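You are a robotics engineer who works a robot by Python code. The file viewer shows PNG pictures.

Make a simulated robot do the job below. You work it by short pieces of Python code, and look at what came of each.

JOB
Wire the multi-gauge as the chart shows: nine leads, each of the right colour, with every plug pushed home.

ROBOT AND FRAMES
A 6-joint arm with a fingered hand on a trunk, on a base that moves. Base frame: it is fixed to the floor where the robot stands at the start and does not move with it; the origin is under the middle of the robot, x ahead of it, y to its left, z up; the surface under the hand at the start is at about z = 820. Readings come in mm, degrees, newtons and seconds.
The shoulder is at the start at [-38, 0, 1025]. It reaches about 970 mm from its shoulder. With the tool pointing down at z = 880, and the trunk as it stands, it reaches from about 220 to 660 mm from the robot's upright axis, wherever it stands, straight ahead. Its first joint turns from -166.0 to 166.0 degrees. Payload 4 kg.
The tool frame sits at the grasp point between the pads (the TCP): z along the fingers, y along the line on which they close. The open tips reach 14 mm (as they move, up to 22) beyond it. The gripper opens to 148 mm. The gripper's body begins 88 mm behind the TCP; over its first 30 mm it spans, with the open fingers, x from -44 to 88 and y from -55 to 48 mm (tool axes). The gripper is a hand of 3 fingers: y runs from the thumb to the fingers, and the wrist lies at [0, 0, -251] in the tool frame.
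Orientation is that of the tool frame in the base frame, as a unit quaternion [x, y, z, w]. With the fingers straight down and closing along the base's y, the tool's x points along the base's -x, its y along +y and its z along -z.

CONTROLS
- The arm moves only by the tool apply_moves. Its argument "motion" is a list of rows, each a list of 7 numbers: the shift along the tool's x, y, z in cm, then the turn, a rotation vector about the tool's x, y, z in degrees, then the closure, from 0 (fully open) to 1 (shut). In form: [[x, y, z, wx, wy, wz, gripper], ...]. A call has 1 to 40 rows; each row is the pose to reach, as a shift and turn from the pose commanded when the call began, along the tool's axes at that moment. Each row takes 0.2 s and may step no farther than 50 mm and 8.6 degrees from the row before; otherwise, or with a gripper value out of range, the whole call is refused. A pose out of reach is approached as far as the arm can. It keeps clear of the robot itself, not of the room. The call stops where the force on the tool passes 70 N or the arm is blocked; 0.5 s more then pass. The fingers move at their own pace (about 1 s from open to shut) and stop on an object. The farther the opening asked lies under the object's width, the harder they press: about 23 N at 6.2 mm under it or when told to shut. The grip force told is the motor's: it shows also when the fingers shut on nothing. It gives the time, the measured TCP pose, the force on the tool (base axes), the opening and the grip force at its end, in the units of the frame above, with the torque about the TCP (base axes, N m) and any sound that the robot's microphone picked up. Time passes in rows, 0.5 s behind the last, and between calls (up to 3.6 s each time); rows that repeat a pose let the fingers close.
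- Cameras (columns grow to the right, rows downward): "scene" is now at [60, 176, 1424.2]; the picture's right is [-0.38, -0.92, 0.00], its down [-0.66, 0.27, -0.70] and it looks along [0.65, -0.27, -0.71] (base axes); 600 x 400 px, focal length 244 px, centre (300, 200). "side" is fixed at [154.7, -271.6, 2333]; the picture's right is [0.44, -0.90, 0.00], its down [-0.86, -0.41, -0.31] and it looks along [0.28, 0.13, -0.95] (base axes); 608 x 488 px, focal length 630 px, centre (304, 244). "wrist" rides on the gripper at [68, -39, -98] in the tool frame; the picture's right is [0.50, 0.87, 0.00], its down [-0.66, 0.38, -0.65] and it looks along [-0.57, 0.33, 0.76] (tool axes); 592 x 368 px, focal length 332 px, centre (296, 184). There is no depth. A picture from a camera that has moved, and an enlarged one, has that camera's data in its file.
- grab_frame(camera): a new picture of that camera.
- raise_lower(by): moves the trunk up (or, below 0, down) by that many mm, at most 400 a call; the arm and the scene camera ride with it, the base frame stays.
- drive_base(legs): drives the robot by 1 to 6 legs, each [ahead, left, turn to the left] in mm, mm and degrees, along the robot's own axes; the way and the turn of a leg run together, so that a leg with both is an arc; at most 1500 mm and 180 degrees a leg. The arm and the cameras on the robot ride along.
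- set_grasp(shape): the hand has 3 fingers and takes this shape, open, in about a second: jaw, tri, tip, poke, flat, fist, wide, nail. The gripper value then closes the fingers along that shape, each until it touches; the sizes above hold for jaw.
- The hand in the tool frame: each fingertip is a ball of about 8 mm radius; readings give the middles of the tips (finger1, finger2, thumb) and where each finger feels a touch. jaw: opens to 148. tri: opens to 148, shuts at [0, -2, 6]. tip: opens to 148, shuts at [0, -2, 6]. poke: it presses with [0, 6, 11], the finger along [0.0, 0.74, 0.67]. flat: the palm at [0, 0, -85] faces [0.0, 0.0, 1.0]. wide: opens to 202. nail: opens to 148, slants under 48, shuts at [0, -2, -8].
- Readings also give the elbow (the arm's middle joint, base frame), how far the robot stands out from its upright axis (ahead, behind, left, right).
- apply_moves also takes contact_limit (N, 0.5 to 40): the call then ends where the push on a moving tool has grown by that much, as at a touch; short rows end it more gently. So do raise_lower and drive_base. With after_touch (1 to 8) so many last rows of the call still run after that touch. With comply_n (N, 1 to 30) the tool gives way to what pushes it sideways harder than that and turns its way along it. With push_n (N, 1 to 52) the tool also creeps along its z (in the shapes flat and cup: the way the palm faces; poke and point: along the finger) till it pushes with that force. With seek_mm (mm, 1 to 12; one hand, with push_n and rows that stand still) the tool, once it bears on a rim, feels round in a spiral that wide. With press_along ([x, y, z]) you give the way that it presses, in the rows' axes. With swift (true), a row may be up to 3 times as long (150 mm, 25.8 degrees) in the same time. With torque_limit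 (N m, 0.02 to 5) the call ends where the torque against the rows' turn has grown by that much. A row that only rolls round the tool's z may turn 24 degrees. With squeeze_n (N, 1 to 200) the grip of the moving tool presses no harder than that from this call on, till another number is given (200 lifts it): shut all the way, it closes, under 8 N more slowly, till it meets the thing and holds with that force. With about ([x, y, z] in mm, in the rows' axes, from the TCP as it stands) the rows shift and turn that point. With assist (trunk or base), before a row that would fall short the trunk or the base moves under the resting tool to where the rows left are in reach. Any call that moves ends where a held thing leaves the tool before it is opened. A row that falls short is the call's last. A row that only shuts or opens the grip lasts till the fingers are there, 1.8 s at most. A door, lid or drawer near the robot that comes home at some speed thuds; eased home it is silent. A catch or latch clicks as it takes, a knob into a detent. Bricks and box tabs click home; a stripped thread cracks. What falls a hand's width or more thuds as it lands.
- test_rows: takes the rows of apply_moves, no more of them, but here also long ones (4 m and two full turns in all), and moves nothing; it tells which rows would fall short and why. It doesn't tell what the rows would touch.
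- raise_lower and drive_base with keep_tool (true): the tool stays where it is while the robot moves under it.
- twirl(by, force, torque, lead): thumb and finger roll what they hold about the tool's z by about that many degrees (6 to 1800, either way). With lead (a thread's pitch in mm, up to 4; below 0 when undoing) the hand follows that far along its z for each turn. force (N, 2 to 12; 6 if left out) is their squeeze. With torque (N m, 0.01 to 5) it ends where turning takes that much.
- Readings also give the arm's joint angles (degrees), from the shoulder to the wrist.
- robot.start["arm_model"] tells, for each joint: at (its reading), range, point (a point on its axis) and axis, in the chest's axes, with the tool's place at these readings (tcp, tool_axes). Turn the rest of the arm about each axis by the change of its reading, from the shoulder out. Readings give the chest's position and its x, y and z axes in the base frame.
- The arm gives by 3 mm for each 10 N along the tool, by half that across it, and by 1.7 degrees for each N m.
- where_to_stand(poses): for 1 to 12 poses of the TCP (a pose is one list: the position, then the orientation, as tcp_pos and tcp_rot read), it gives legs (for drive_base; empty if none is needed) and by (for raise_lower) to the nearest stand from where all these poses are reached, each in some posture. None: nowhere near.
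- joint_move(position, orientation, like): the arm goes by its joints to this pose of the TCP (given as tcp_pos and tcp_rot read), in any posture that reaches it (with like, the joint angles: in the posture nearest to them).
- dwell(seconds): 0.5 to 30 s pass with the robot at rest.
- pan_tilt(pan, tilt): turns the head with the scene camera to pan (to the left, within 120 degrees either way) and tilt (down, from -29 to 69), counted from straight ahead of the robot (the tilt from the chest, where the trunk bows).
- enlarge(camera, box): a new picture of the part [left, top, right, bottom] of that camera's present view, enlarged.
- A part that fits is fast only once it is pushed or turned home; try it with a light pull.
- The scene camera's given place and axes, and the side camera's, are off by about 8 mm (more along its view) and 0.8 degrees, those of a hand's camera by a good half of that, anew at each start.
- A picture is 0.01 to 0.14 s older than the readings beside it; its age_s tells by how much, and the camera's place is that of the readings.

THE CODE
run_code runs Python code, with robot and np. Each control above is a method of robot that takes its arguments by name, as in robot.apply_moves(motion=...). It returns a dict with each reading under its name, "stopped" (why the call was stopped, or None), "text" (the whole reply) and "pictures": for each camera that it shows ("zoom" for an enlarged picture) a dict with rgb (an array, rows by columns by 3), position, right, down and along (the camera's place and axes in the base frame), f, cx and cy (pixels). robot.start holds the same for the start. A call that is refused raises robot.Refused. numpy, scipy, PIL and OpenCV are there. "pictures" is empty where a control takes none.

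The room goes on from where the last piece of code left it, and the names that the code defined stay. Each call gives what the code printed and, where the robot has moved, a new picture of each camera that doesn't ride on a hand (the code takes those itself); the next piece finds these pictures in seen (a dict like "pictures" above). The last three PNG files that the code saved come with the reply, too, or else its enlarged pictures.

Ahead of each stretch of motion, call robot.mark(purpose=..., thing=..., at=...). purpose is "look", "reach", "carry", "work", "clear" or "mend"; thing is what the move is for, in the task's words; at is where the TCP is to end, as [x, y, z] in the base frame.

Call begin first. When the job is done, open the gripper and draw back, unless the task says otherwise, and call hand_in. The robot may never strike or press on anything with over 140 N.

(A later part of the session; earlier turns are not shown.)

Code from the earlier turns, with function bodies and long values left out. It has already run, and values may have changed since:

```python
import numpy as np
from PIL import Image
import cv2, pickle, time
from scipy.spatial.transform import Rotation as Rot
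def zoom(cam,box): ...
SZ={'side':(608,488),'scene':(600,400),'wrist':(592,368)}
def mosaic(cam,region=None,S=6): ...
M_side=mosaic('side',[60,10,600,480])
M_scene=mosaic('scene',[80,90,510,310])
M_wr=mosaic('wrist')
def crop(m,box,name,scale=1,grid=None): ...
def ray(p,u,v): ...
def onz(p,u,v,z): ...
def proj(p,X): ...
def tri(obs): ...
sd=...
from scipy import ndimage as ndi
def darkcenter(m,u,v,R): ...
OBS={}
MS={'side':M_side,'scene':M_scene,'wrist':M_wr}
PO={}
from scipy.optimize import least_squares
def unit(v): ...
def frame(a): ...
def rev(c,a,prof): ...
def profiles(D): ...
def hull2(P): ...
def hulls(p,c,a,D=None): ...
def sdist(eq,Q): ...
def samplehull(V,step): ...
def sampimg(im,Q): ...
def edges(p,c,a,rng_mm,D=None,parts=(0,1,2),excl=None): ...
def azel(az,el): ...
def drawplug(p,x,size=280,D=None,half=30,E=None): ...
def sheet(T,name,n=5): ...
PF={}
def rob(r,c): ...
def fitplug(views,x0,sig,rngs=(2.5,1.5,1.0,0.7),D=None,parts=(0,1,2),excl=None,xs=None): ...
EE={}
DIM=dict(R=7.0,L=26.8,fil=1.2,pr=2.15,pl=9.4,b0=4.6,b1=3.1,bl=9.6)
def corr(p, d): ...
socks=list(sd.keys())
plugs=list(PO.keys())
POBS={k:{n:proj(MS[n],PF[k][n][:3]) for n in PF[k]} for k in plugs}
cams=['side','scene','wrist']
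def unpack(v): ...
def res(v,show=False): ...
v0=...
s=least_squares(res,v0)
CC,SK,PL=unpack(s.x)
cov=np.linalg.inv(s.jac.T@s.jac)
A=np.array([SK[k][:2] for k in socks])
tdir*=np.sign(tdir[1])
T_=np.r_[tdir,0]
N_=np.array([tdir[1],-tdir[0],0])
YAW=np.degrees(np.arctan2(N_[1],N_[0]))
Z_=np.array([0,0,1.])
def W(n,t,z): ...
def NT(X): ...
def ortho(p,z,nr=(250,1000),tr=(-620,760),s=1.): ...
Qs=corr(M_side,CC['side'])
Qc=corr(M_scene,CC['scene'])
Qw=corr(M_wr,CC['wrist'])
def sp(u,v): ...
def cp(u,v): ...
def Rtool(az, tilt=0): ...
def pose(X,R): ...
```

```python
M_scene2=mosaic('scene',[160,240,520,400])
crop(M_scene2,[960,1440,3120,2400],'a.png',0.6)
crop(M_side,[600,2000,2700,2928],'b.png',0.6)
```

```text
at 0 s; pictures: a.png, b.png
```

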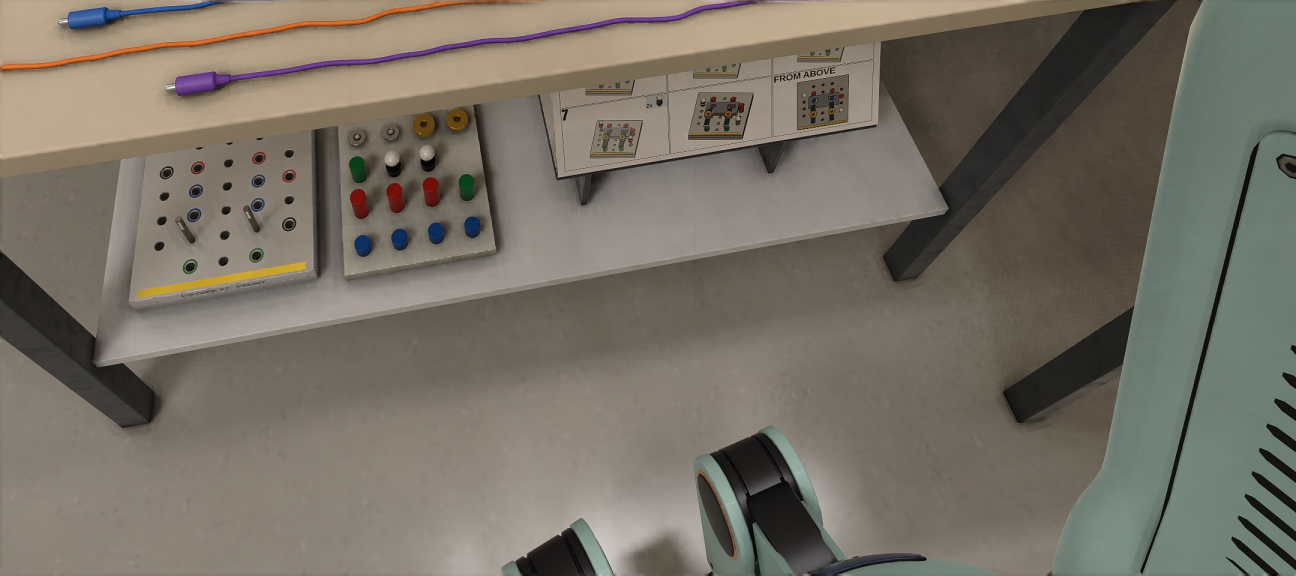

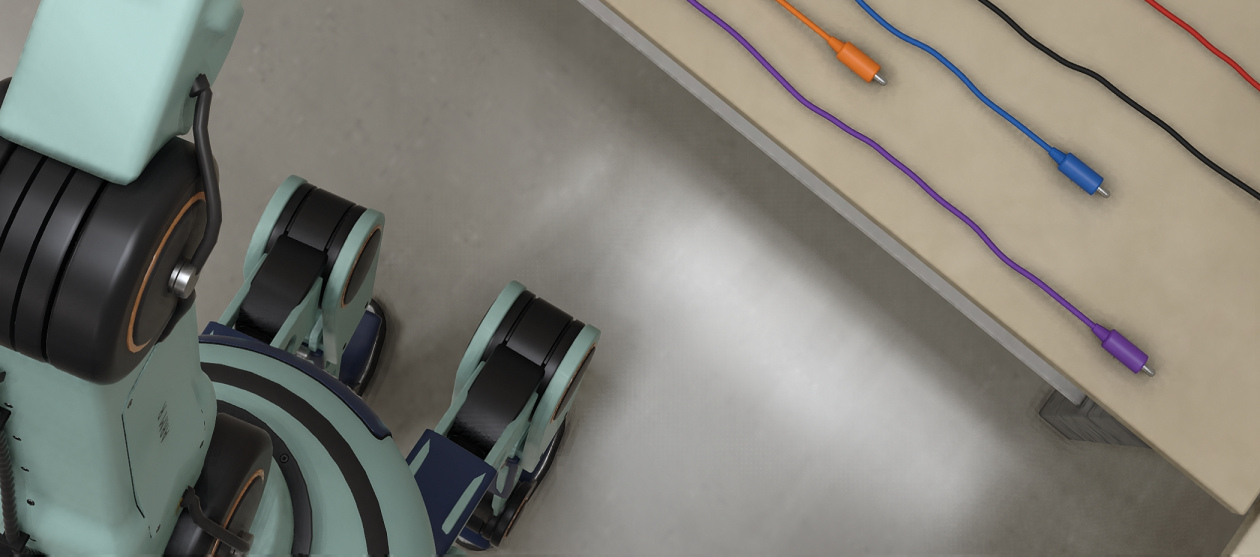

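```python
def sp(u,v): return (Qs,u/.6+600,v/.6+2000)
def cp(u,v): return (Qc,u/.6+960,v/.6+1440)
for nm,a,b in (('Rknee out',(595,326),(771,428)),('Rknee in',(516,283),(702,456)),('Lknee R',(378,212),(582,520)),('shelf FR',(1078,403),(947,212)),('pelvis',(388,436),(925,558)),('leg foot',(1042,418),(897,280))):
    X=tri([sp(*a),cp(*b)]); print(nm,X,NT(X))
print('shelf FL',NT(onz(*cp(95,365),220)),'leg L',NT(onz(*cp(122,427),0)),NT(onz(*cp(150,423),0)),'leg R',NT(onz(*cp(897,280),0)),NT(onz(*cp(917,277),0)),'other table leg',NT(onz(*cp(1020,422),0)),NT(onz(*cp(1004,392),0)))
R0=Rot.from_quat(robot.start['tcp_rot']).as_matrix(); P0=np.array(robot.start['tcp_pos'])
def rowto(P,R,P0,R0,g):
    return list(map(float,R0.T@(np.asarray(P)-P0)/10))+list(map(float,np.degrees(Rot.from_matrix(R0.T@R).as_rotvec())))+[float(g)]
for x in (640,680,720,760):
    for tilt in (0,15,30):
        r=robot.test_rows(motion=[rowto([x,0,870],Rtool(0,tilt),P0,R0,0)]); print(x,tilt,r['text'])
```

```text
Rknee out [ 154.42 -144.53  383.78] [ 182.54 -106.84  383.78]
Rknee in [158.4  -69.26 384.04] [169.79 -32.54 384.04]
Lknee R [158.32  61.34 385.77] [140.85  94.81 385.77]
shelf FR [ 283.04 -546.64  241.93] [ 396.84 -470.57  241.93]
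pelvis [ 32.2  -76.4  747.04] [ 48.28 -67.39 747.04]
leg foot [ 271.88 -550.34    7.61] [ 386.78 -476.65    7.61]
shelf FL [405.72 624.4  220.  ] leg L [391.57 657.42  -0.  ] [389.96 620.11   0.  ] leg R [ 391.24 -479.01    0.  ] [ 390.15 -511.07    0.  ] other table leg [ 189.91 -557.02    0.  ] [ 226.76 -555.6     0.  ]
640 0 every row is in reach
fingertips at the last pose, as now bent (base frame): [[571.0, 41.0, 864.0], [713.0, 41.0, 865.0], [642.0, -82.0, 865.0]]
640 15 every row is in reach
fingertips at the last pose, as now bent (base frame): [[575.0, 41.0, 846.0], [712.0, 41.0, 883.0], [644.0, -82.0, 865.0]]
640 30 every row is in reach
fingertips at the last pose, as now bent (base frame): [[584.0, 41.0, 830.0], [706.0, 41.0, 901.0], [645.0, -82.0, 866.0]]
680 0 every row is in reach
fingertips at the last pose, as now bent (base frame): [[611.0, 41.0, 864.0], [753.0, 41.0, 865.0], [682.0, -82.0, 865.0]]
680 15 every row is in reach
fingertips at the last pose, as now bent (base frame): [[615.0, 41.0, 846.0], [752.0, 41.0, 883.0], [684.0, -82.0, 865.0]]
680 30 every row is in reach
fingertips at the last pose, as now bent (base frame): [[624.0, 41.0, 830.0], [746.0, 41.0, 901.0], [685.0, -82.0, 866.0]]
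720 0 would fall short: row 1 (row 1: the arm is stretched; short by 69.0 mm and 0.0 degrees; no clear posture reaches the last pose from here; it does with the base 100.0 mm ahead and 0.0 to the left; it does with the tool turned by [0.0, -30.0, 0.0] degrees about the base axes; with assist the robot looks for a place from which the rows are in reach)
fingertips at the last pose, as now bent (base frame): [[651.0, 41.0, 864.0], [793.0, 41.0, 865.0], [722.0, -82.0, 865.0]]
720 15 every row is in reach
fingertips at the last pose, as now bent (base frame): [[655.0, 41.0, 846.0], [792.0, 41.0, 883.0], [724.0, -82.0, 865.0]]
720 30 every row is in reach
fingertips at the last pose, as now bent (base frame): [[664.0, 41.0, 830.0], [786.0, 41.0, 901.0], [725.0, -82.0, 866.0]]
760 0 would fall short: row 1 (row 1: the arm is stretched; short by 129.0 mm and 0.0 degrees; no clear posture reaches the last pose from here; it does with the base 200.0 mm ahead and 0.0 to the left; with assist the robot looks for a place from which the rows are in reach)
fingertips at the last pose, as now bent (base frame): [[691.0, 41.0, 865.0], [833.0, 41.0, 865.0], [762.0, -82.0, 865.0]]
760 15 would fall short: row 1 (row 1: the arm is stretched; short by 31.0 mm and 1.0 degrees; the last pose is in reach with the trunk moved by 100.0 mm; with assist the robot looks for a place from which the rows are in reach)
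fingertips at the last pose, as now bent (base frame): [[695.0, 41.0, 846.0], [832.0, 41.0, 883.0], [764.0, -82.0, 865.0]]
760 30 every row is in reach
fingertips at the last pose, as now bent (base frame): [[704.0, 41.0, 830.0], [826.0, 41.0, 901.0], [765.0, -82.0, 866.0]]
at 0 s; pictures: scene, side
```

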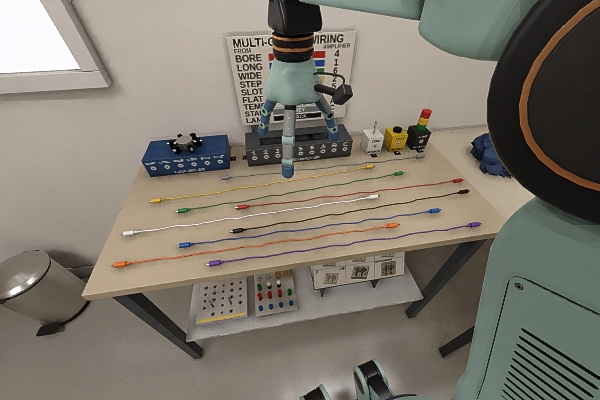

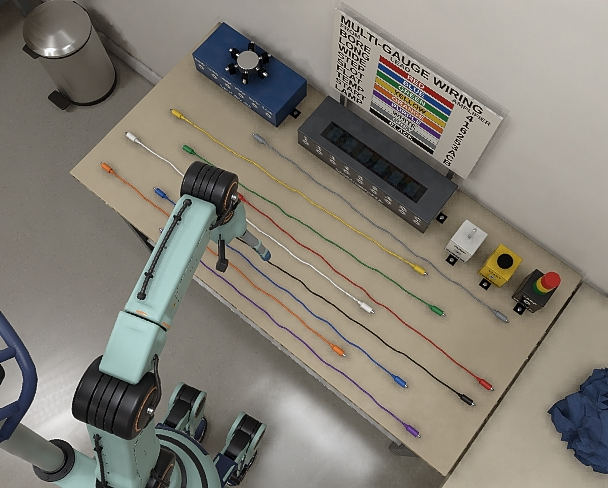

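```python
tips=[P0+R0@np.array(t) for t in robot.start['fingertips']]
T=[]
for Q in (Qc,Qw,Qs):
    for X in tips:
        k=Q['f']/((X-Q['position'])@Q['along']); uv=proj(Q,X); size=400; s=size/(90*k)
        M=np.array([[s,0,size/2-s*uv[0]],[0,s,size/2-s*uv[1]]]); t=cv2.warpAffine(Q['rgb'],M,(size,size),flags=cv2.INTER_CUBIC)
        d=np.random.randn(800,3); d/=np.linalg.norm(d,axis=1)[:,None]
        V,_=hull2(proj(Q,X+8*d)); cv2.polylines(t,[np.round((V-uv)*s+size/2).astype(np.int32)],True,(255,255,0),1)
        T.append(t)
sheet(T,'a.png',3)
```

```text
at 0 s; pictures: a.png
```

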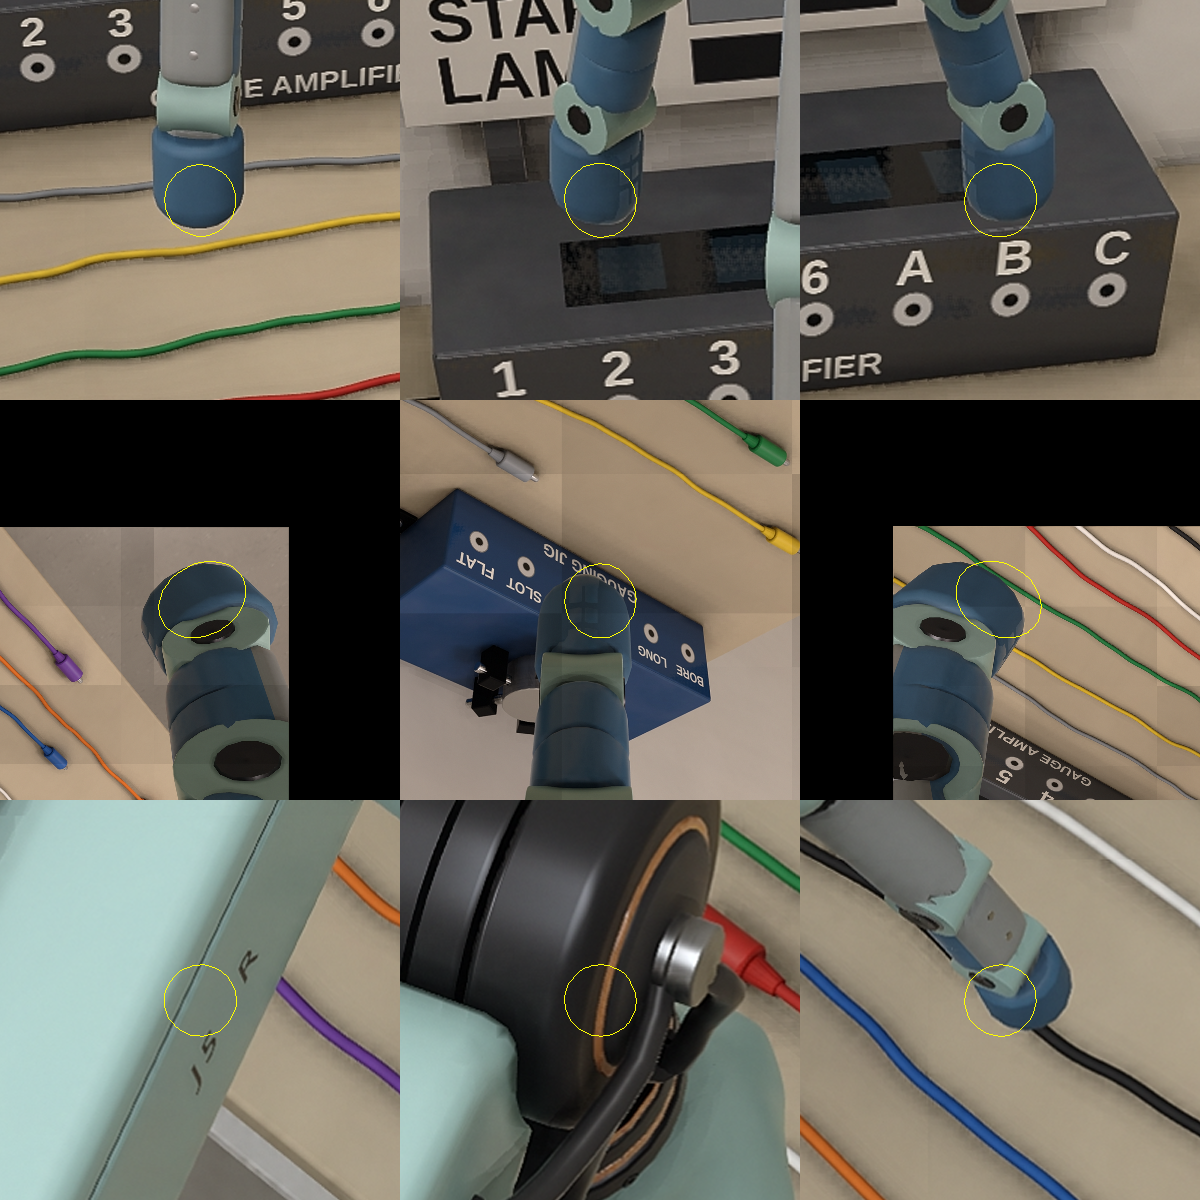

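```python
ST=dict(robot.start)
def upd(r):
    global ST
    for k,v in r.items():
        if k not in('pictures',): ST[k]=v
    return r
def brief(r,full=False):
    if full: print(r['text']); return
    print('t',r.get('time_s'),'ntz',NT(r['tcp_pos']),'F(ntz)',NT(r['wrist_force']),'gap',r.get('finger_gap'),'gf',r.get('gripper_force'),'stop',r['stopped'])
def drive_to(n,t,head=None,**kw):
    head=YAW if head is None else head
    x,y,h=ST['robot x, y, heading']; d=W(n,t,0)[:2]-[x,y]; dh=head-h; m=np.radians(h+dh/2)
    a=d@[np.cos(m),np.sin(m)]; l=d@[-np.sin(m),np.cos(m)]
    r=upd(robot.drive_base(legs=[[float(a),float(l),float(dh)]],**kw))
    x,y,h=ST['robot x, y, heading']; print('stand',NT([x,y,0])[:2],h,r['stopped']); return r
robot.mark(purpose='reach',thing='grey lead, left plug',at=list(map(float,PL['greyL'])))
r=upd(robot.raise_lower(by=100,keep_tool=True)); brief(r,True)
r=drive_to(200,-30); brief(r,True)
```

```text
time_s: 2.2
tcp_pos: [437.7, 33.5, 1149.8]
tcp_rot: [0.0, 1.0, 0.001, -0.001]
wrist_force: [0.0, 0.6, -0.3]
moment: [0.03, -0.01, 0.0]
finger_gap: 148.2
gripper_force: 0.1
shape: jaw
fingertips: [[71.3, 40.8, 6.3], [-70.7, 41.0, 5.9], [0.5, -81.2, 6.4]]
joint angles: [-4.7, 6.0, 0.0, 96.1, -0.6, 70.4, -85.2]
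elbow: [103.8, 6.8, 1480.5]
trunk travel left (down, up): [-275.0, 42.0]
robot x, y, heading: [-0.2, -1.3, 0.2]
stands out: [520.0, 278.0, 358.0, 260.0]
chest position: [-53.4, 1.2, 1129.5]
chest axes: [[0.9912, 0.0, -0.1327], [0.0, 1.0, 0.0], [0.1327, 0.0, 0.9912]]
head pan, tilt: [-22.6, 45.3]
stand [200.79 -27.71] -12.9 None
time_s: 4.2
tcp_pos: [622.9, -136.4, 1149.5]
tcp_rot: [0.112, 0.994, -0.001, 0.0]
wrist_force: [-0.1, 0.2, -0.5]
moment: [-0.01, 0.03, -0.01]
finger_gap: 148.2
gripper_force: 0.0
shape: jaw
fingertips: [[71.3, 40.8, 6.3], [-70.7, 41.0, 5.9], [0.5, -81.2, 6.4]]
joint angles: [-4.7, 6.0, 0.0, 96.0, -0.6, 70.4, -85.2]
elbow: [285.3, -86.7, 1480.3]
trunk travel left (down, up): [-275.0, 42.0]
robot x, y, heading: [189.7, -71.4, -12.9]
stands out: [521.0, 278.0, 357.0, 260.0]
chest position: [135.8, -60.4, 1128.5]
chest axes: [[0.9661, -0.2213, -0.1331], [0.2233, 0.9747, 0.0001], [0.1297, -0.0298, 0.9911]]
head pan, tilt: [-22.6, 45.3]
at 4 s; pictures: scene, side
```

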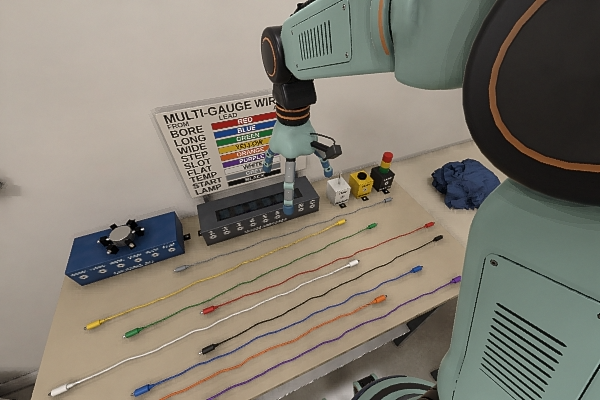

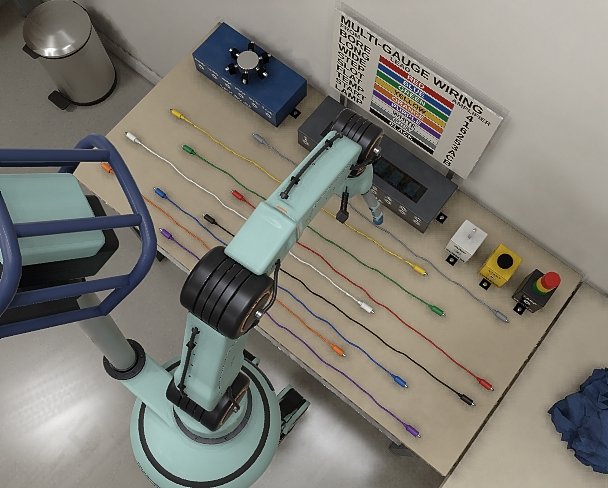

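```python
def base(cam): return robot.grab_frame(camera=cam)['pictures'][cam]
def shot(cam,X,half,b=None):
    b=b or base(cam); q=corr(b,CC[cam]); Wd,Hd=SZ[cam]
    w=(np.asarray(X)-q['position'])@q['along']
    if w<20: return None
    uv=proj(q,X); hp=max(half*q['f']/w,Hd/12); hw=hp*Wd/Hd
    if not(0<uv[0]<Wd and 0<uv[1]<Hd): return None
    hp=min(hp,Hd/2); hw=min(hw,Wd/2)
    x0=np.clip(uv[0]-hw,0,Wd-2*hw); y0=np.clip(uv[1]-hp,0,Hd-2*hp)
    z=zoom(cam,[round(x0),round(y0),min(Wd,round(x0+2*hw)),min(Hd,round(y0+2*hp))])
    q=corr(z,CC[cam]); q['raw']={k:v for k,v in z.items() if k!='rgb'}; q['cam']=cam
    return q
RING=(2.9,8.0)
def circ(X,r,n=48):
    th=np.linspace(0,2*np.pi,n,endpoint=False); return X+r*(np.outer(np.cos(th),T_)+np.outer(np.sin(th),Z_))
def fitsock(p,X,search=8,excl=None,rr=None):
    # rectify the panel's plane round X, then fit the hole and ring there
    s=8.; h=search+12; g=np.arange(-h,h+1e-6,1/s)
    G=X-T_*g[None,:,None]-Z_*g[:,None,None]; im=sampimg(p['rgb'],proj(p,G)); gr=im.mean(2).astype(np.float32)
    k=np.arange(-7,7+1e-6,1/s); rad=np.hypot(*np.meshgrid(k,k))
    tpl=np.where(rad<2.7,0,1).astype(np.float32); mask=(rad<6.8).astype(np.float32)
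    sc=cv2.matchTemplate(gr,tpl,cv2.TM_CCOEFF_NORMED,mask=mask); sc[~np.isfinite(sc)]=-1
    gg=g[len(k)//2:len(k)//2+sc.shape[0]]; sc[np.hypot(*np.meshgrid(gg,gg))>search]=-1
    j,i=np.unravel_index(sc.argmax(),sc.shape); c=np.array([gg[i],gg[j]]); score=sc.max()
    th=np.linspace(0,2*np.pi,72,endpoint=False); D=np.stack([np.cos(th),np.sin(th)],1); gs=ndi.gaussian_filter(gr,1.5); out=[]
    for r0,sg in ((2.8,1),(7.9,-1)):
        rs=np.arange(r0-1.2,r0+1.2,.05); P=c+D[:,None]*rs[None,:,None]
        v=ndi.map_coordinates(gs,[(P[...,1]+h)*s,(P[...,0]+h)*s],order=1); d=np.gradient(v,axis=1)*sg
        Q=c+D*rs[d.argmax(1)][:,None]
        f=least_squares(lambda y:np.linalg.norm(Q-y[:2],axis=1)-y[2],[*c,r0],loss='cauchy',f_scale=.1); out.append(np.r_[f.x,np.mean(np.abs(f.fun)<.15)])
    c=out[0][:2] if out[1][3]<.6 else (out[0][:2]+out[1][:2])/2
    vis=im.astype(np.uint8).copy()
    for o in out: cv2.circle(vis,(int((o[0]+h)*s*16),int((o[1]+h)*s*16)),int(o[2]*s*16),(0,255,255),1,cv2.LINE_AA,4)
    return X-T_*c[0]-Z_*c[1],score,out,cv2.resize(vis,(200,200))
VIEWS=[]  # extra views: (cam, raw camera data, {name: uv})
def addsocks(cam,names,show=True,search=10):
    b=base(cam); obs={}; T=[]
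    for k in names:
        p=shot(cam,SK[k],25,b)
        if p is None: continue
        X,sc,out,vis=fitsock(p,SK[k],search)
        ok=sc>.75 and out[0][3]>.7
        if show: print(cam,k,'d(t,z)',NT(X-SK[k])[1:],round(sc,2),out[0],out[1],ok)
        T.append(vis)
        if ok: uv=proj(p,X); obs[k]=np.array([(uv[0]-p['cx'])/p['f'],(uv[1]-p['cy'])/p['f']])
    if obs: VIEWS.append((cam,{k:v for k,v in b.items() if k!='rgb'},obs))
    return T
T=addsocks('wrist',socks)+addsocks('scene',socks); sheet(T,'a.png',7)
Image.fromarray(base('wrist')['rgb']).save('w.png')
```

```text
wrist BORE d(t,z) [-9.56 -0.51] 0.19 [9.56 0.51 2.82 0.4 ] [9.38 0.84 8.42 0.24] False
wrist LONG d(t,z) [0.35 7.42] 0.37 [-0.35 -7.42  2.68  0.32] [-0.77 -7.24  7.9   0.22] False
wrist WIDE d(t,z) [-5.32  1.08] 0.69 [ 4.91 -0.89  3.26  0.92] [ 5.72 -1.27  8.24  0.61] False
wrist STEP d(t,z) [-4.62  0.73] 0.83 [ 4.3  -0.49  3.24  1.  ] [ 4.94 -0.98  8.24  0.93] True
wrist SLOT d(t,z) [-4.27  0.64] 0.83 [ 3.94 -0.38  3.23  0.99] [ 4.61 -0.91  8.26  0.89] True
wrist FLAT d(t,z) [-3.99  0.54] 0.83 [ 3.69 -0.28  3.26  1.  ] [ 4.28 -0.81  8.28  0.85] True
wrist 1 d(t,z) [-3.15  0.13] 0.82 [2.98 0.18 3.22 1.  ] [ 3.32 -0.45  8.35  0.99] True
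wrist 2 d(t,z) [-2.87 -0.07] 0.82 [2.71 0.39 3.22 1.  ] [ 3.02 -0.25  8.35  0.99] True
wrist 3 d(t,z) [-2.7  -0.19] 0.81 [2.54 0.5  3.25 0.99] [ 2.85 -0.12  8.35  0.97] True
wrist 4 d(t,z) [-2.5  -0.46] 0.81 [2.37 0.76 3.23 1.  ] [2.64 0.17 8.34 1.  ] True
wrist 5 d(t,z) [-2.32 -0.61] 0.81 [2.23 0.93 3.22 1.  ] [2.4  0.29 8.31 0.97] True
wrist 6 d(t,z) [-2.26 -0.78] 0.81 [2.26 1.08 3.22 1.  ] [2.27 0.47 8.34 1.  ] True
wrist A d(t,z) [-2.28 -0.91] 0.81 [2.29 1.25 3.22 1.  ] [2.27 0.57 8.34 1.  ] True
wrist B d(t,z) [-2.23 -1.04] 0.8 [2.26 1.38 3.24 1.  ] [2.21 0.69 8.34 1.  ] True
wrist C d(t,z) [-2.23 -1.18] 0.8 [2.26 1.53 3.23 1.  ] [2.2  0.83 8.34 1.  ] True
wrist TEMP d(t,z) [-2.54 -1.87] 0.79 [2.68 2.17 3.25 0.99] [2.39 1.57 8.25 1.  ] True
scene BORE d(t,z) [-0.96  0.08] 0.82 [ 0.96 -0.08  3.25  0.86] [ 1.33 -0.41  8.4   0.49] True
scene LONG d(t,z) [-0.92  0.12] 0.83 [ 0.92 -0.12  3.22  0.83] [ 1.12 -0.47  8.38  0.5 ] True
scene WIDE d(t,z) [-1.    0.31] 0.82 [ 0.89 -0.14  3.22  0.97] [ 1.11 -0.49  8.28  0.67] True
scene STEP d(t,z) [-0.96  0.2 ] 0.82 [ 0.9  -0.03  3.25  0.99] [ 1.02 -0.36  8.32  0.74] True
scene SLOT d(t,z) [-0.9   0.21] 0.83 [0.82 0.01 3.21 0.85] [ 0.97 -0.42  8.25  0.69] True
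scene FLAT d(t,z) [-0.77  0.06] 0.82 [ 0.77 -0.06  3.24  0.92] [ 0.92 -0.44  8.3   0.58] True
scene 1 d(t,z) [-0.67  0.23] 0.83 [0.68 0.01 3.23 0.88] [ 0.65 -0.47  8.49  0.71] True
scene 2 d(t,z) [-0.67  0.27] 0.83 [ 0.69 -0.05  3.26  0.99] [ 0.65 -0.49  8.52  0.76] True
scene 3 d(t,z) [-0.56  0.24] 0.83 [0.53 0.01 3.25 0.78] [ 0.59 -0.48  8.47  0.67] True
scene 4 d(t,z) [-0.55  0.08] 0.83 [0.53 0.12 3.21 0.83] [ 0.57 -0.29  8.49  0.69] True
scene 5 d(t,z) [-0.37  0.13] 0.83 [0.41 0.1  3.26 0.83] [ 0.34 -0.36  8.5   0.76] True
scene 6 d(t,z) [-0.36  0.06] 0.83 [0.47 0.15 3.27 0.79] [ 0.26 -0.26  8.55  0.65] True
scene A d(t,z) [-0.93  6.48] 0.14 [ 0.93 -6.48  2.75  0.33] [ 1.66 -5.52  7.77  0.26] False
scene B d(t,z) [-0.39  0.16] 0.84 [0.52 0.06 3.26 0.82] [ 0.27 -0.39  8.53  0.67] True
scene C d(t,z) [-0.28  0.14] 0.84 [0.37 0.05 3.28 0.68] [ 0.19 -0.33  8.51  0.62] False
scene TEMP d(t,z) [-0.33 -0.04] 0.84 [0.43 0.21 3.24 0.82] [ 0.24 -0.13  8.06  0.75] True
scene START d(t,z) [-0.34 -0.07] 0.83 [0.44 0.27 3.28 0.74] [ 0.25 -0.13  8.08  0.69] True
scene LAMP d(t,z) [-0.2  -0.06] 0.83 [0.36 0.24 3.28 0.67] [ 0.05 -0.12  8.59  0.71] False
at 4 s; pictures: a.png, w.png
```

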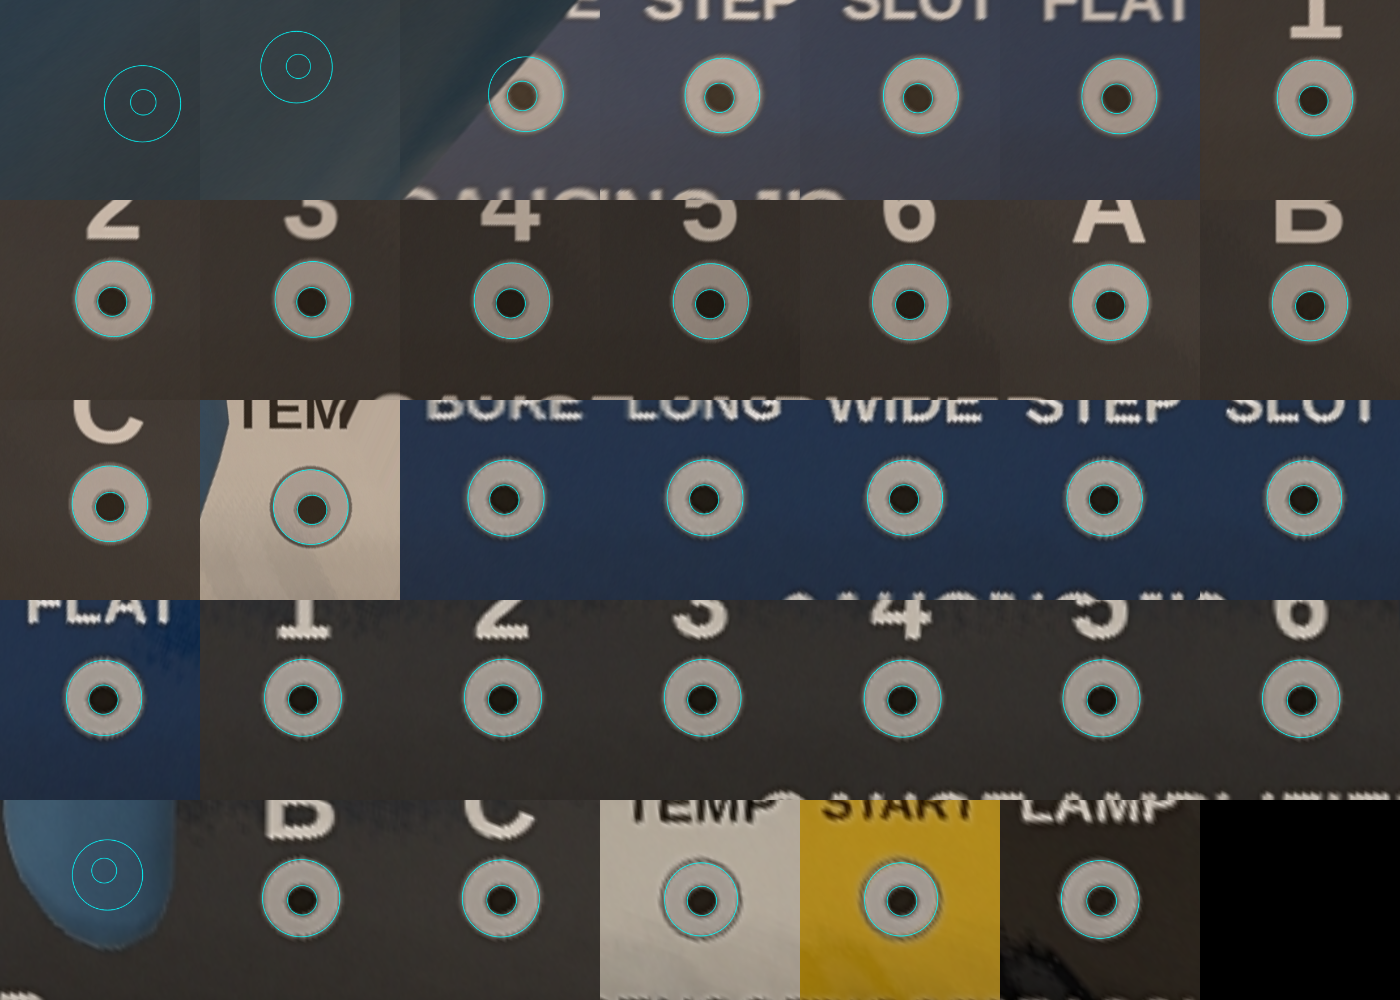

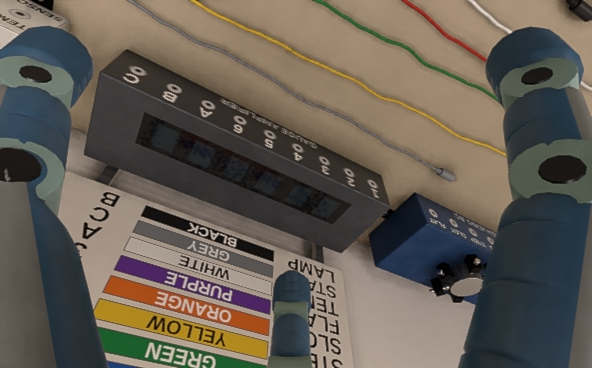

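```python
def fitsock(p,X,search=8):
    s=8.; h=search+12; g=np.arange(-h,h+1e-6,1/s)
    G=X-T_*g[None,:,None]-Z_*g[:,None,None]; im=sampimg(p['rgb'],proj(p,G)); gr=im.mean(2).astype(np.float32)
    k=np.arange(-7,7+1e-6,1/s); rad=np.hypot(*np.meshgrid(k,k))
    tpl=np.where(rad<3.2,0,1).astype(np.float32); mask=(rad<6.5).astype(np.float32)
    sc=cv2.matchTemplate(gr,tpl,cv2.TM_CCOEFF_NORMED,mask=mask); sc[~np.isfinite(sc)]=-1
    gg=g[len(k)//2:len(k)//2+sc.shape[0]]; sc[np.hypot(*np.meshgrid(gg,gg))>search]=-1
    j,i=np.unravel_index(sc.argmax(),sc.shape); c=np.array([gg[i],gg[j]]); score=sc.max()
    th=np.linspace(0,2*np.pi,72,endpoint=False); D=np.stack([np.cos(th),np.sin(th)],1); gs=ndi.gaussian_filter(gr,1.5); out=[]
    for r0,sg in ((3.2,1),(8.3,-1)):
        rs=np.arange(r0-1.2,r0+1.2,.05); P=c+D[:,None]*rs[None,:,None]
        v=ndi.map_coordinates(gs,[(P[...,1]+h)*s,(P[...,0]+h)*s],order=1); d=np.gradient(v,axis=1)*sg
        Q=c+D*rs[d.argmax(1)][:,None]
        f=least_squares(lambda y:np.linalg.norm(Q-y[:2],axis=1)-y[2],[*c,r0],loss='cauchy',f_scale=.1); out.append(np.r_[f.x,np.mean(np.abs(f.fun)<.22)])
    c=out[0][:2]
    vis=im.astype(np.uint8).copy()
    for o in out: cv2.circle(vis,(int((o[0]+h)*s*16),int((o[1]+h)*s*16)),int(o[2]*s*16),(0,255,255),1,cv2.LINE_AA,4)
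    return X-T_*c[0]-Z_*c[1],score,out,cv2.resize(vis,(200,200))
VIEWS=[]
addsocks('wrist',socks[3:],False); addsocks('scene',socks,False)
for c in cams:
    m=MS[c]; o={k:(OBS[k][c]-[m['cx'],m['cy']])/m['f'] for k in socks if c in OBS[k]}
    o.update({k:(POBS[k][c]-[m['cx'],m['cy']])/m['f'] for k in plugs if c in POBS[k]})
    VIEWS.append((c,{k:v for k,v in m.items() if k!='rgb'},o))
print([(v[0],len(v[2])) for v in VIEWS])
F0={'side':3780,'scene':1467,'wrist':1992}
PL0={k:v.copy() for k,v in PL.items()}; EXTRA=[]
def nproj(q,X):
    X=np.asarray(X)-q['position']; return np.stack([X@q['right'],X@q['down']],-1)/(X@q['along'])[...,None]
def BA(show=True):
    global CC,SK,PL0,N_,T_,YAW,ZP
    nv=len(VIEWS)
    def un(v):
        C={c:v[6*i:6*i+6] for i,c in enumerate(cams)}; yaw,n0,zs,zp,tj,dj,ta,da=v[18:26]; ts=v[26:29]
        n=azel(yaw,0); t=azel(yaw+90,0); tt=list(tj-dj*np.arange(6))+list(ta-da*np.arange(9))+list(ts)
        S={k:n*n0+t*x+Z_*zs for k,x in zip(socks,tt)}; j=29
        P={k:np.r_[v[j+2*i:j+2*i+2],zp] for i,k in enumerate(plugs)}; j+=2*len(plugs)
        return C,S,P,v[j:].reshape(nv,6)
    def res(v,show=False):
        C,S,P,E=un(v); r=[]; A={**S,**P}
        for (c,b,o),e in zip(VIEWS,E):
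            q=corr(b,C[c]+e); ks=list(o); d=(nproj(q,np.array([A[k] for k in ks]))-np.array([o[k] for k in ks]))*F0[c]
            dist=np.array([np.linalg.norm(A[k]-q['position']) for k in ks])
            sg=np.hypot(np.array([.4 if k in S else .8 for k in ks]),0.05*F0[c]/dist)
            r.append(rob((d/sg[:,None]).ravel(),2))
            if show: print(c,len(ks),'rms px',round(d.std(),2),'view shift',e)
        r+=[C['side']/[8,8,14,.8,.8,.8],C['scene']/[8,8,14,.8,.8,.8],C['wrist']/[4,4,6,.45,.45,.45],(E/[.3,.3,.3,.05,.05,.05]).ravel(),[(v[21]-ZPRIOR[0])/ZPRIOR[1]]]
        return np.concatenate(r)
    tt=[SK[k]@T_ for k in socks]
    v0=np.r_[np.concatenate([CC[c] for c in cams]),YAW,SK['1']@N_,SK['1'][2],PL0['greyL'][2],tt[0],46.9,tt[6],44,tt[15:],np.concatenate([PL0[k][:2] for k in plugs]),np.zeros(6*nv)]
    s=least_squares(res,v0,method='lm')
    CC,SK,PL0,E=un(s.x); YAW=s.x[18]; N_=azel(YAW,0); T_=azel(YAW+90,0); ZP=s.x[21]
    if show:
        res(s.x,True); sd_=np.sqrt(np.diag(np.linalg.inv(s.jac.T@s.jac)))
        print(CC); print('wrist sd',sd_[12:18]); print('yaw,n,zs,zp,tj,dj,ta,da,ts',s.x[18:29],'sd',sd_[18:29])
ZPRIOR=(827,5)
BA()
def cur(): return np.array(ST['tcp_pos']),Rot.from_quat(ST['tcp_rot']).as_matrix()
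def test(*poses):
    P0,R0=cur(); r=robot.test_rows(motion=[rowto(P,R,P0,R0,0) for P,R in poses]); return r['text'].split('\n')[0]
print(test((PL0['greyL']+Z_*60,Rtool(YAW+90)),(PL0['greyL']+Z_*10,Rtool(YAW+90)),(SK['C']-N_*20+Z_*10,Rtool(YAW)),(PL0['greyR']+Z_*10,Rtool(YAW-90)),(SK['START']-N_*20+Z_*10,Rtool(YAW))))
for k in socks: print(k,test((SK[k]-N_*12+Z_*10,Rtool(YAW)))[:90])
```

```text
[('wrist', 13), ('scene', 17), ('side', 33), ('scene', 35), ('wrist', 18)]
wrist 13 rms px 0.09 view shift [ 0.17  0.25 -0.17 -0.02  0.02 -0.06]
scene 17 rms px 0.07 view shift [ 0.14 -0.07  0.01  0.02  0.01 -0.01]
side 33 rms px 0.19 view shift [ 0.01 -0.   -0.   -0.   -0.    0.  ]
scene 35 rms px 0.3 view shift [-0.14  0.08 -0.   -0.02 -0.01  0.01]
wrist 18 rms px 0.16 view shift [-0.17 -0.25  0.16  0.03 -0.02  0.06]
{'side': array([ 3.96, -0.99, -6.65, -0.46, -0.08,  0.17]), 'scene': array([-1.84, 10.29, 11.14, -0.38, -0.06,  0.1 ]), 'wrist': array([ 0.06,  0.03, -4.27,  0.57, -0.29,  0.04])}
wrist sd [3.13 2.95 3.42 0.08 0.13 0.15]
yaw,n,zs,zp,tj,dj,ta,da,ts [ -12.97  794.25  860.29  827.58  591.15   46.99  229.59   44.05 -246.92 -347.13 -447.36] sd [0.2  3.86 3.58 3.6  4.74 0.19 3.5  0.16 2.32 2.19 2.12]
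every row is in reach
BORE would fall short: row 1 (row 1: the arm is stretched; short by 196.0 mm and 0.0 degrees; n
LONG would fall short: row 1 (row 1: the arm is stretched; short by 153.0 mm and 0.0 degrees; n
WIDE would fall short: row 1 (row 1: the arm is stretched; short by 110.0 mm and 0.0 degrees; n
STEP would fall short: row 1 (row 1: the arm is stretched; short by 71.0 mm and 0.0 degrees; no
SLOT would fall short: row 1 (row 1: the arm is stretched; short by 29.0 mm and 0.0 degrees; no
FLAT every row is in reach
1 every row is in reach
2 every row is in reach
3 every row is in reach
4 every row is in reach
5 every row is in reach
6 every row is in reach
A every row is in reach
B every row is in reach
C every row is in reach
TEMP every row is in reach
START every row is in reach
LAMP would fall short: row 1 (row 1: the arm is stretched; short by 19.0 mm and 0.0 degrees; no
at 4 s; pictures: scene, side, 235_zoom.png, 236_zoom.png, 237_zoom.png
```

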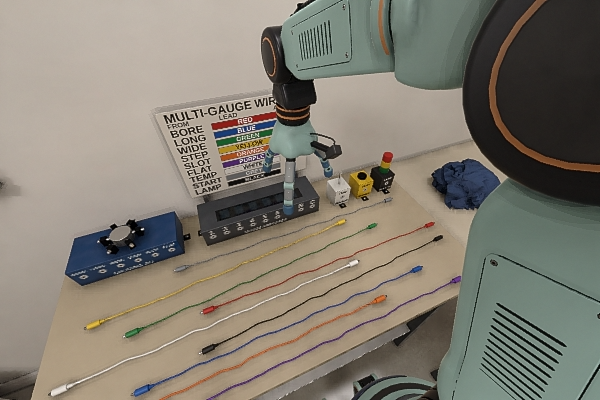

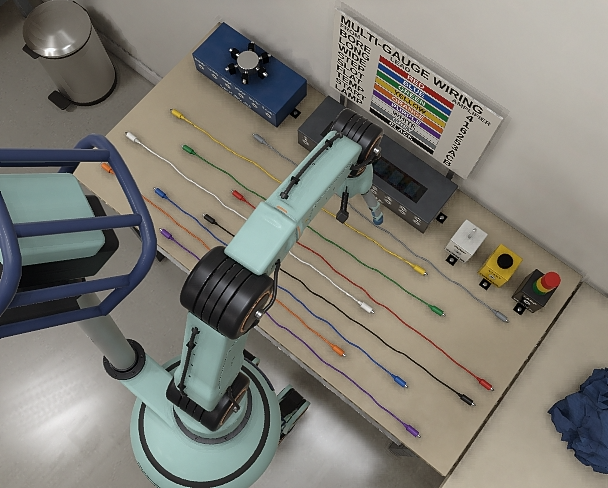

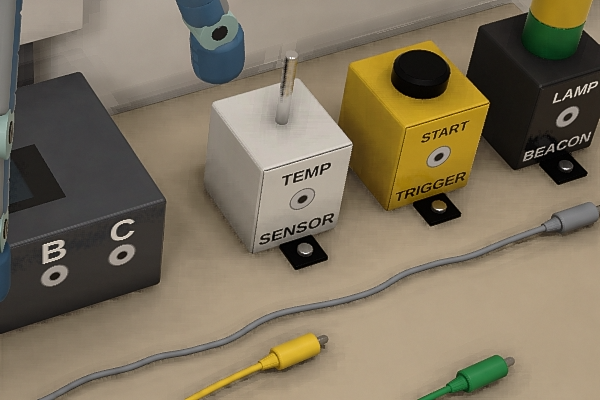

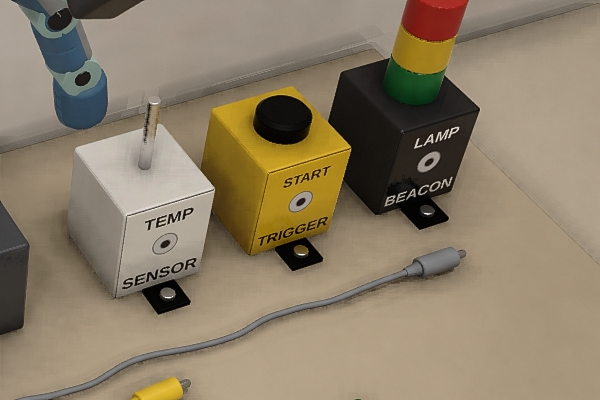

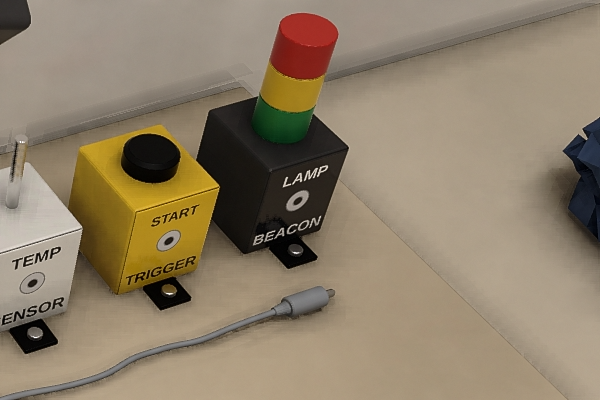

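```python
from scipy.spatial.transform import Slerp
from scipy.interpolate import PchipInterpolator
GR=[0.]
def path(way,step=40.,dstep=7.5,g=None,ease=True,gspan=(0,1),rspan=None):
    # way: list of (P,R); a smooth curve through them, cut into rows
    P0,R0=cur(); Ps=np.array([P0]+[w[0] for w in way]); Rs=[R0]+[w[1] for w in way]
    ang=np.array([np.degrees(Rot.from_matrix(a.T@b).magnitude()) for a,b in zip(Rs,Rs[1:])])
    d=np.maximum(np.linalg.norm(np.diff(Ps,axis=0),axis=1)/step,ang/dstep)+1e-6; s=np.r_[0,np.cumsum(d)]
    f=PchipInterpolator(s,Ps) if len(way)>1 else (lambda x:Ps[0]+np.outer(x/s[-1],Ps[1]-Ps[0]))
    sl=Slerp(s,Rot.from_matrix(np.array(Rs))); u=np.linspace(0,s[-1],400); X=f(u); Q=sl(u)
    c=np.r_[0,np.cumsum(np.maximum(np.linalg.norm(np.diff(X,axis=0),axis=1)/step,np.degrees((Q[:-1].inv()*Q[1:]).magnitude())/dstep)+1e-9)]
    L=c[-1]
    if ease and L>3:
        n=int(np.ceil(L-2))+4; w=np.r_[.35,.7,np.ones(n-4),.65,.3]; 
        if w.sum()<L: n+=1; w=np.r_[.35,.7,np.ones(n-4),.65,.3]
    else: n=max(1,int(np.ceil(L))); w=np.ones(n)
    cs=np.cumsum(w)/w.sum()*L; uu=np.clip(np.interp(cs,c,u),0,s[-1])
    g0=GR[0]; g=g0 if g is None else g
    gs=np.interp(np.arange(1,n+1)/n,gspan,[g0,g])
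    return [rowto(P,R,P0,R0,gg) for P,R,gg in zip(f(uu),sl(uu).as_matrix(),gs)]
def run(rows,quiet=False,**kw):
    r=upd(robot.apply_moves(motion=rows,**kw)); GR[0]=rows[-1][6]
    if not quiet: brief(r)
    return r
def go(way,step=40.,dstep=7.5,g=None,ease=True,gspan=(0,1),hold=0,**kw):
    rows=path(way,step,dstep,g,ease,gspan); return run(rows+[rows[-1]]*hold,**kw)
X=PL0['greyL']; Rg=Rtool(YAW+90)
robot.mark(purpose='reach',thing='grey lead, left plug',at=list(map(float,X+Z_*12)))
r=go([(X+Z_*150-N_*30-T_*40,Rtool(YAW+80)),(X+Z_*60,Rg)],g=0.76,gspan=(0,.7)); brief(r,True)
Image.fromarray(base('wrist')['rgb']).save('w.png')
p=shot('scene',X+Z_*60,110); Image.fromarray(p['rgb']).save('a.png')
```

```text
t 7.7 ntz [739.17 346.19 888.2 ] F(ntz) [ 0.21 -0.46 -0.2 ] gap 35.2 gf 0.0 stop None
time_s: 7.7
tcp_pos: [798.0, 171.5, 888.2]
tcp_rot: [-0.623, 0.782, 0.002, 0.0]
wrist_force: [0.1, -0.5, -0.2]
moment: [-0.01, 0.0, 0.01]
finger_gap: 35.2
gripper_force: 0.0
shape: jaw
fingertips: [[21.3, 12.7, 6.3], [-21.4, 12.7, 6.2], [0.3, -25.4, 5.8]]
joint angles: [-33.7, 56.9, 0.0, 53.2, -4.4, 63.7, -144.6]
elbow: [493.2, 46.7, 1260.6]
joints allow a turn about the tool's z of: [310.0, -20.0]
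trunk travel left (down, up): [-275.0, 42.0]
robot x, y, heading: [190.1, -71.6, -12.9]
stands out: [608.0, 278.0, 435.0, 260.0]
chest position: [135.6, -60.5, 1128.5]
chest axes: [[0.9661, -0.2215, -0.1326], [0.2235, 0.9747, 0.0001], [0.1292, -0.0297, 0.9912]]
head pan, tilt: [-22.6, 45.3]
at 8 s; pictures: scene, side, w.png, a.png
```

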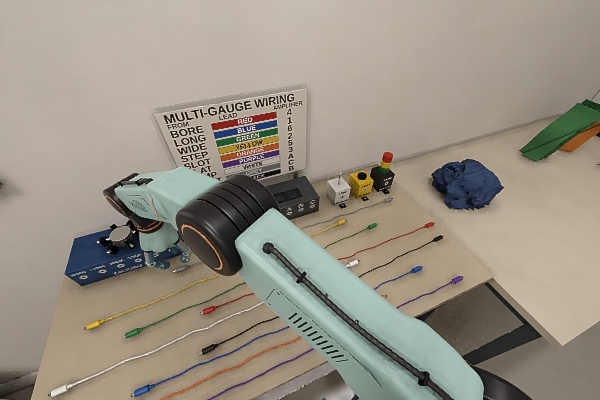

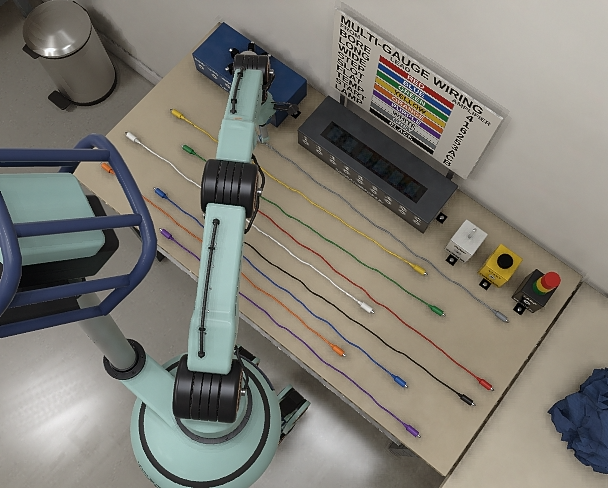

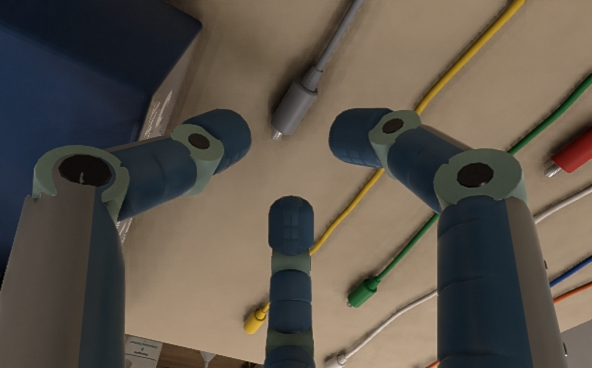

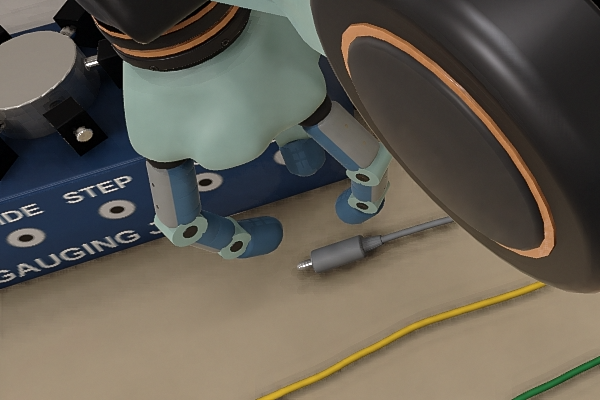

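```python
def totool(p,P=None,R=None):
    if P is None: P,R=cur()
    q=dict(p); q['position']=R.T@(p['position']-P)
    for k in('right','down','along'): q[k]=R.T@p[k]
    return q
Mw2=mosaic('wrist',S=3); Qw2=corr(Mw2,CC['wrist'])
Image.fromarray(Mw2['rgb']).save('a.png')
qt=totool(Qw2); print({k:v for k,v in qt.items() if k!='rgb'})
qt0=totool(corr(M_wr,CC['wrist']),np.array(robot.start['tcp_pos']),Rot.from_quat(robot.start['tcp_rot']).as_matrix())
def planeview(q,ang,off):
    e=azel(ang,0); nn=azel(ang+90,0); r=np.arange(-10,110,.2); z=np.arange(-100,30,.2)
    im=sampimg(q['rgb'],proj(q,e*r[None,:,None]+Z_*z[:,None,None]+nn*off)).astype(np.uint8)
    for a in range(0,110,10): cv2.line(im,((a+10)*5,0),((a+10)*5,649),(255,255,0) if a%50==0 else (120,120,120),1)
    for a in range(-100,30,10): cv2.line(im,(0,(a+100)*5),(599,(a+100)*5),(255,255,0) if a%50==0 else (120,120,120),1)
    return im
sheet([planeview(qt,-90,10),planeview(qt,30,-10),planeview(qt0,-90,10),planeview(qt0,30,-10)],'b.png',2)
```

```text
{'position': array([ 69.84, -40.24, -99.84]), 'right': array([0.5 , 0.87, 0.  ]), 'down': array([-0.66,  0.38, -0.65]), 'along': array([-0.56,  0.32,  0.76]), 'f': 996.3000000000001, 'cx': 888.0, 'cy': 552.0, 'age_s': 0.127}
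at 8 s; pictures: a.png, b.png
```

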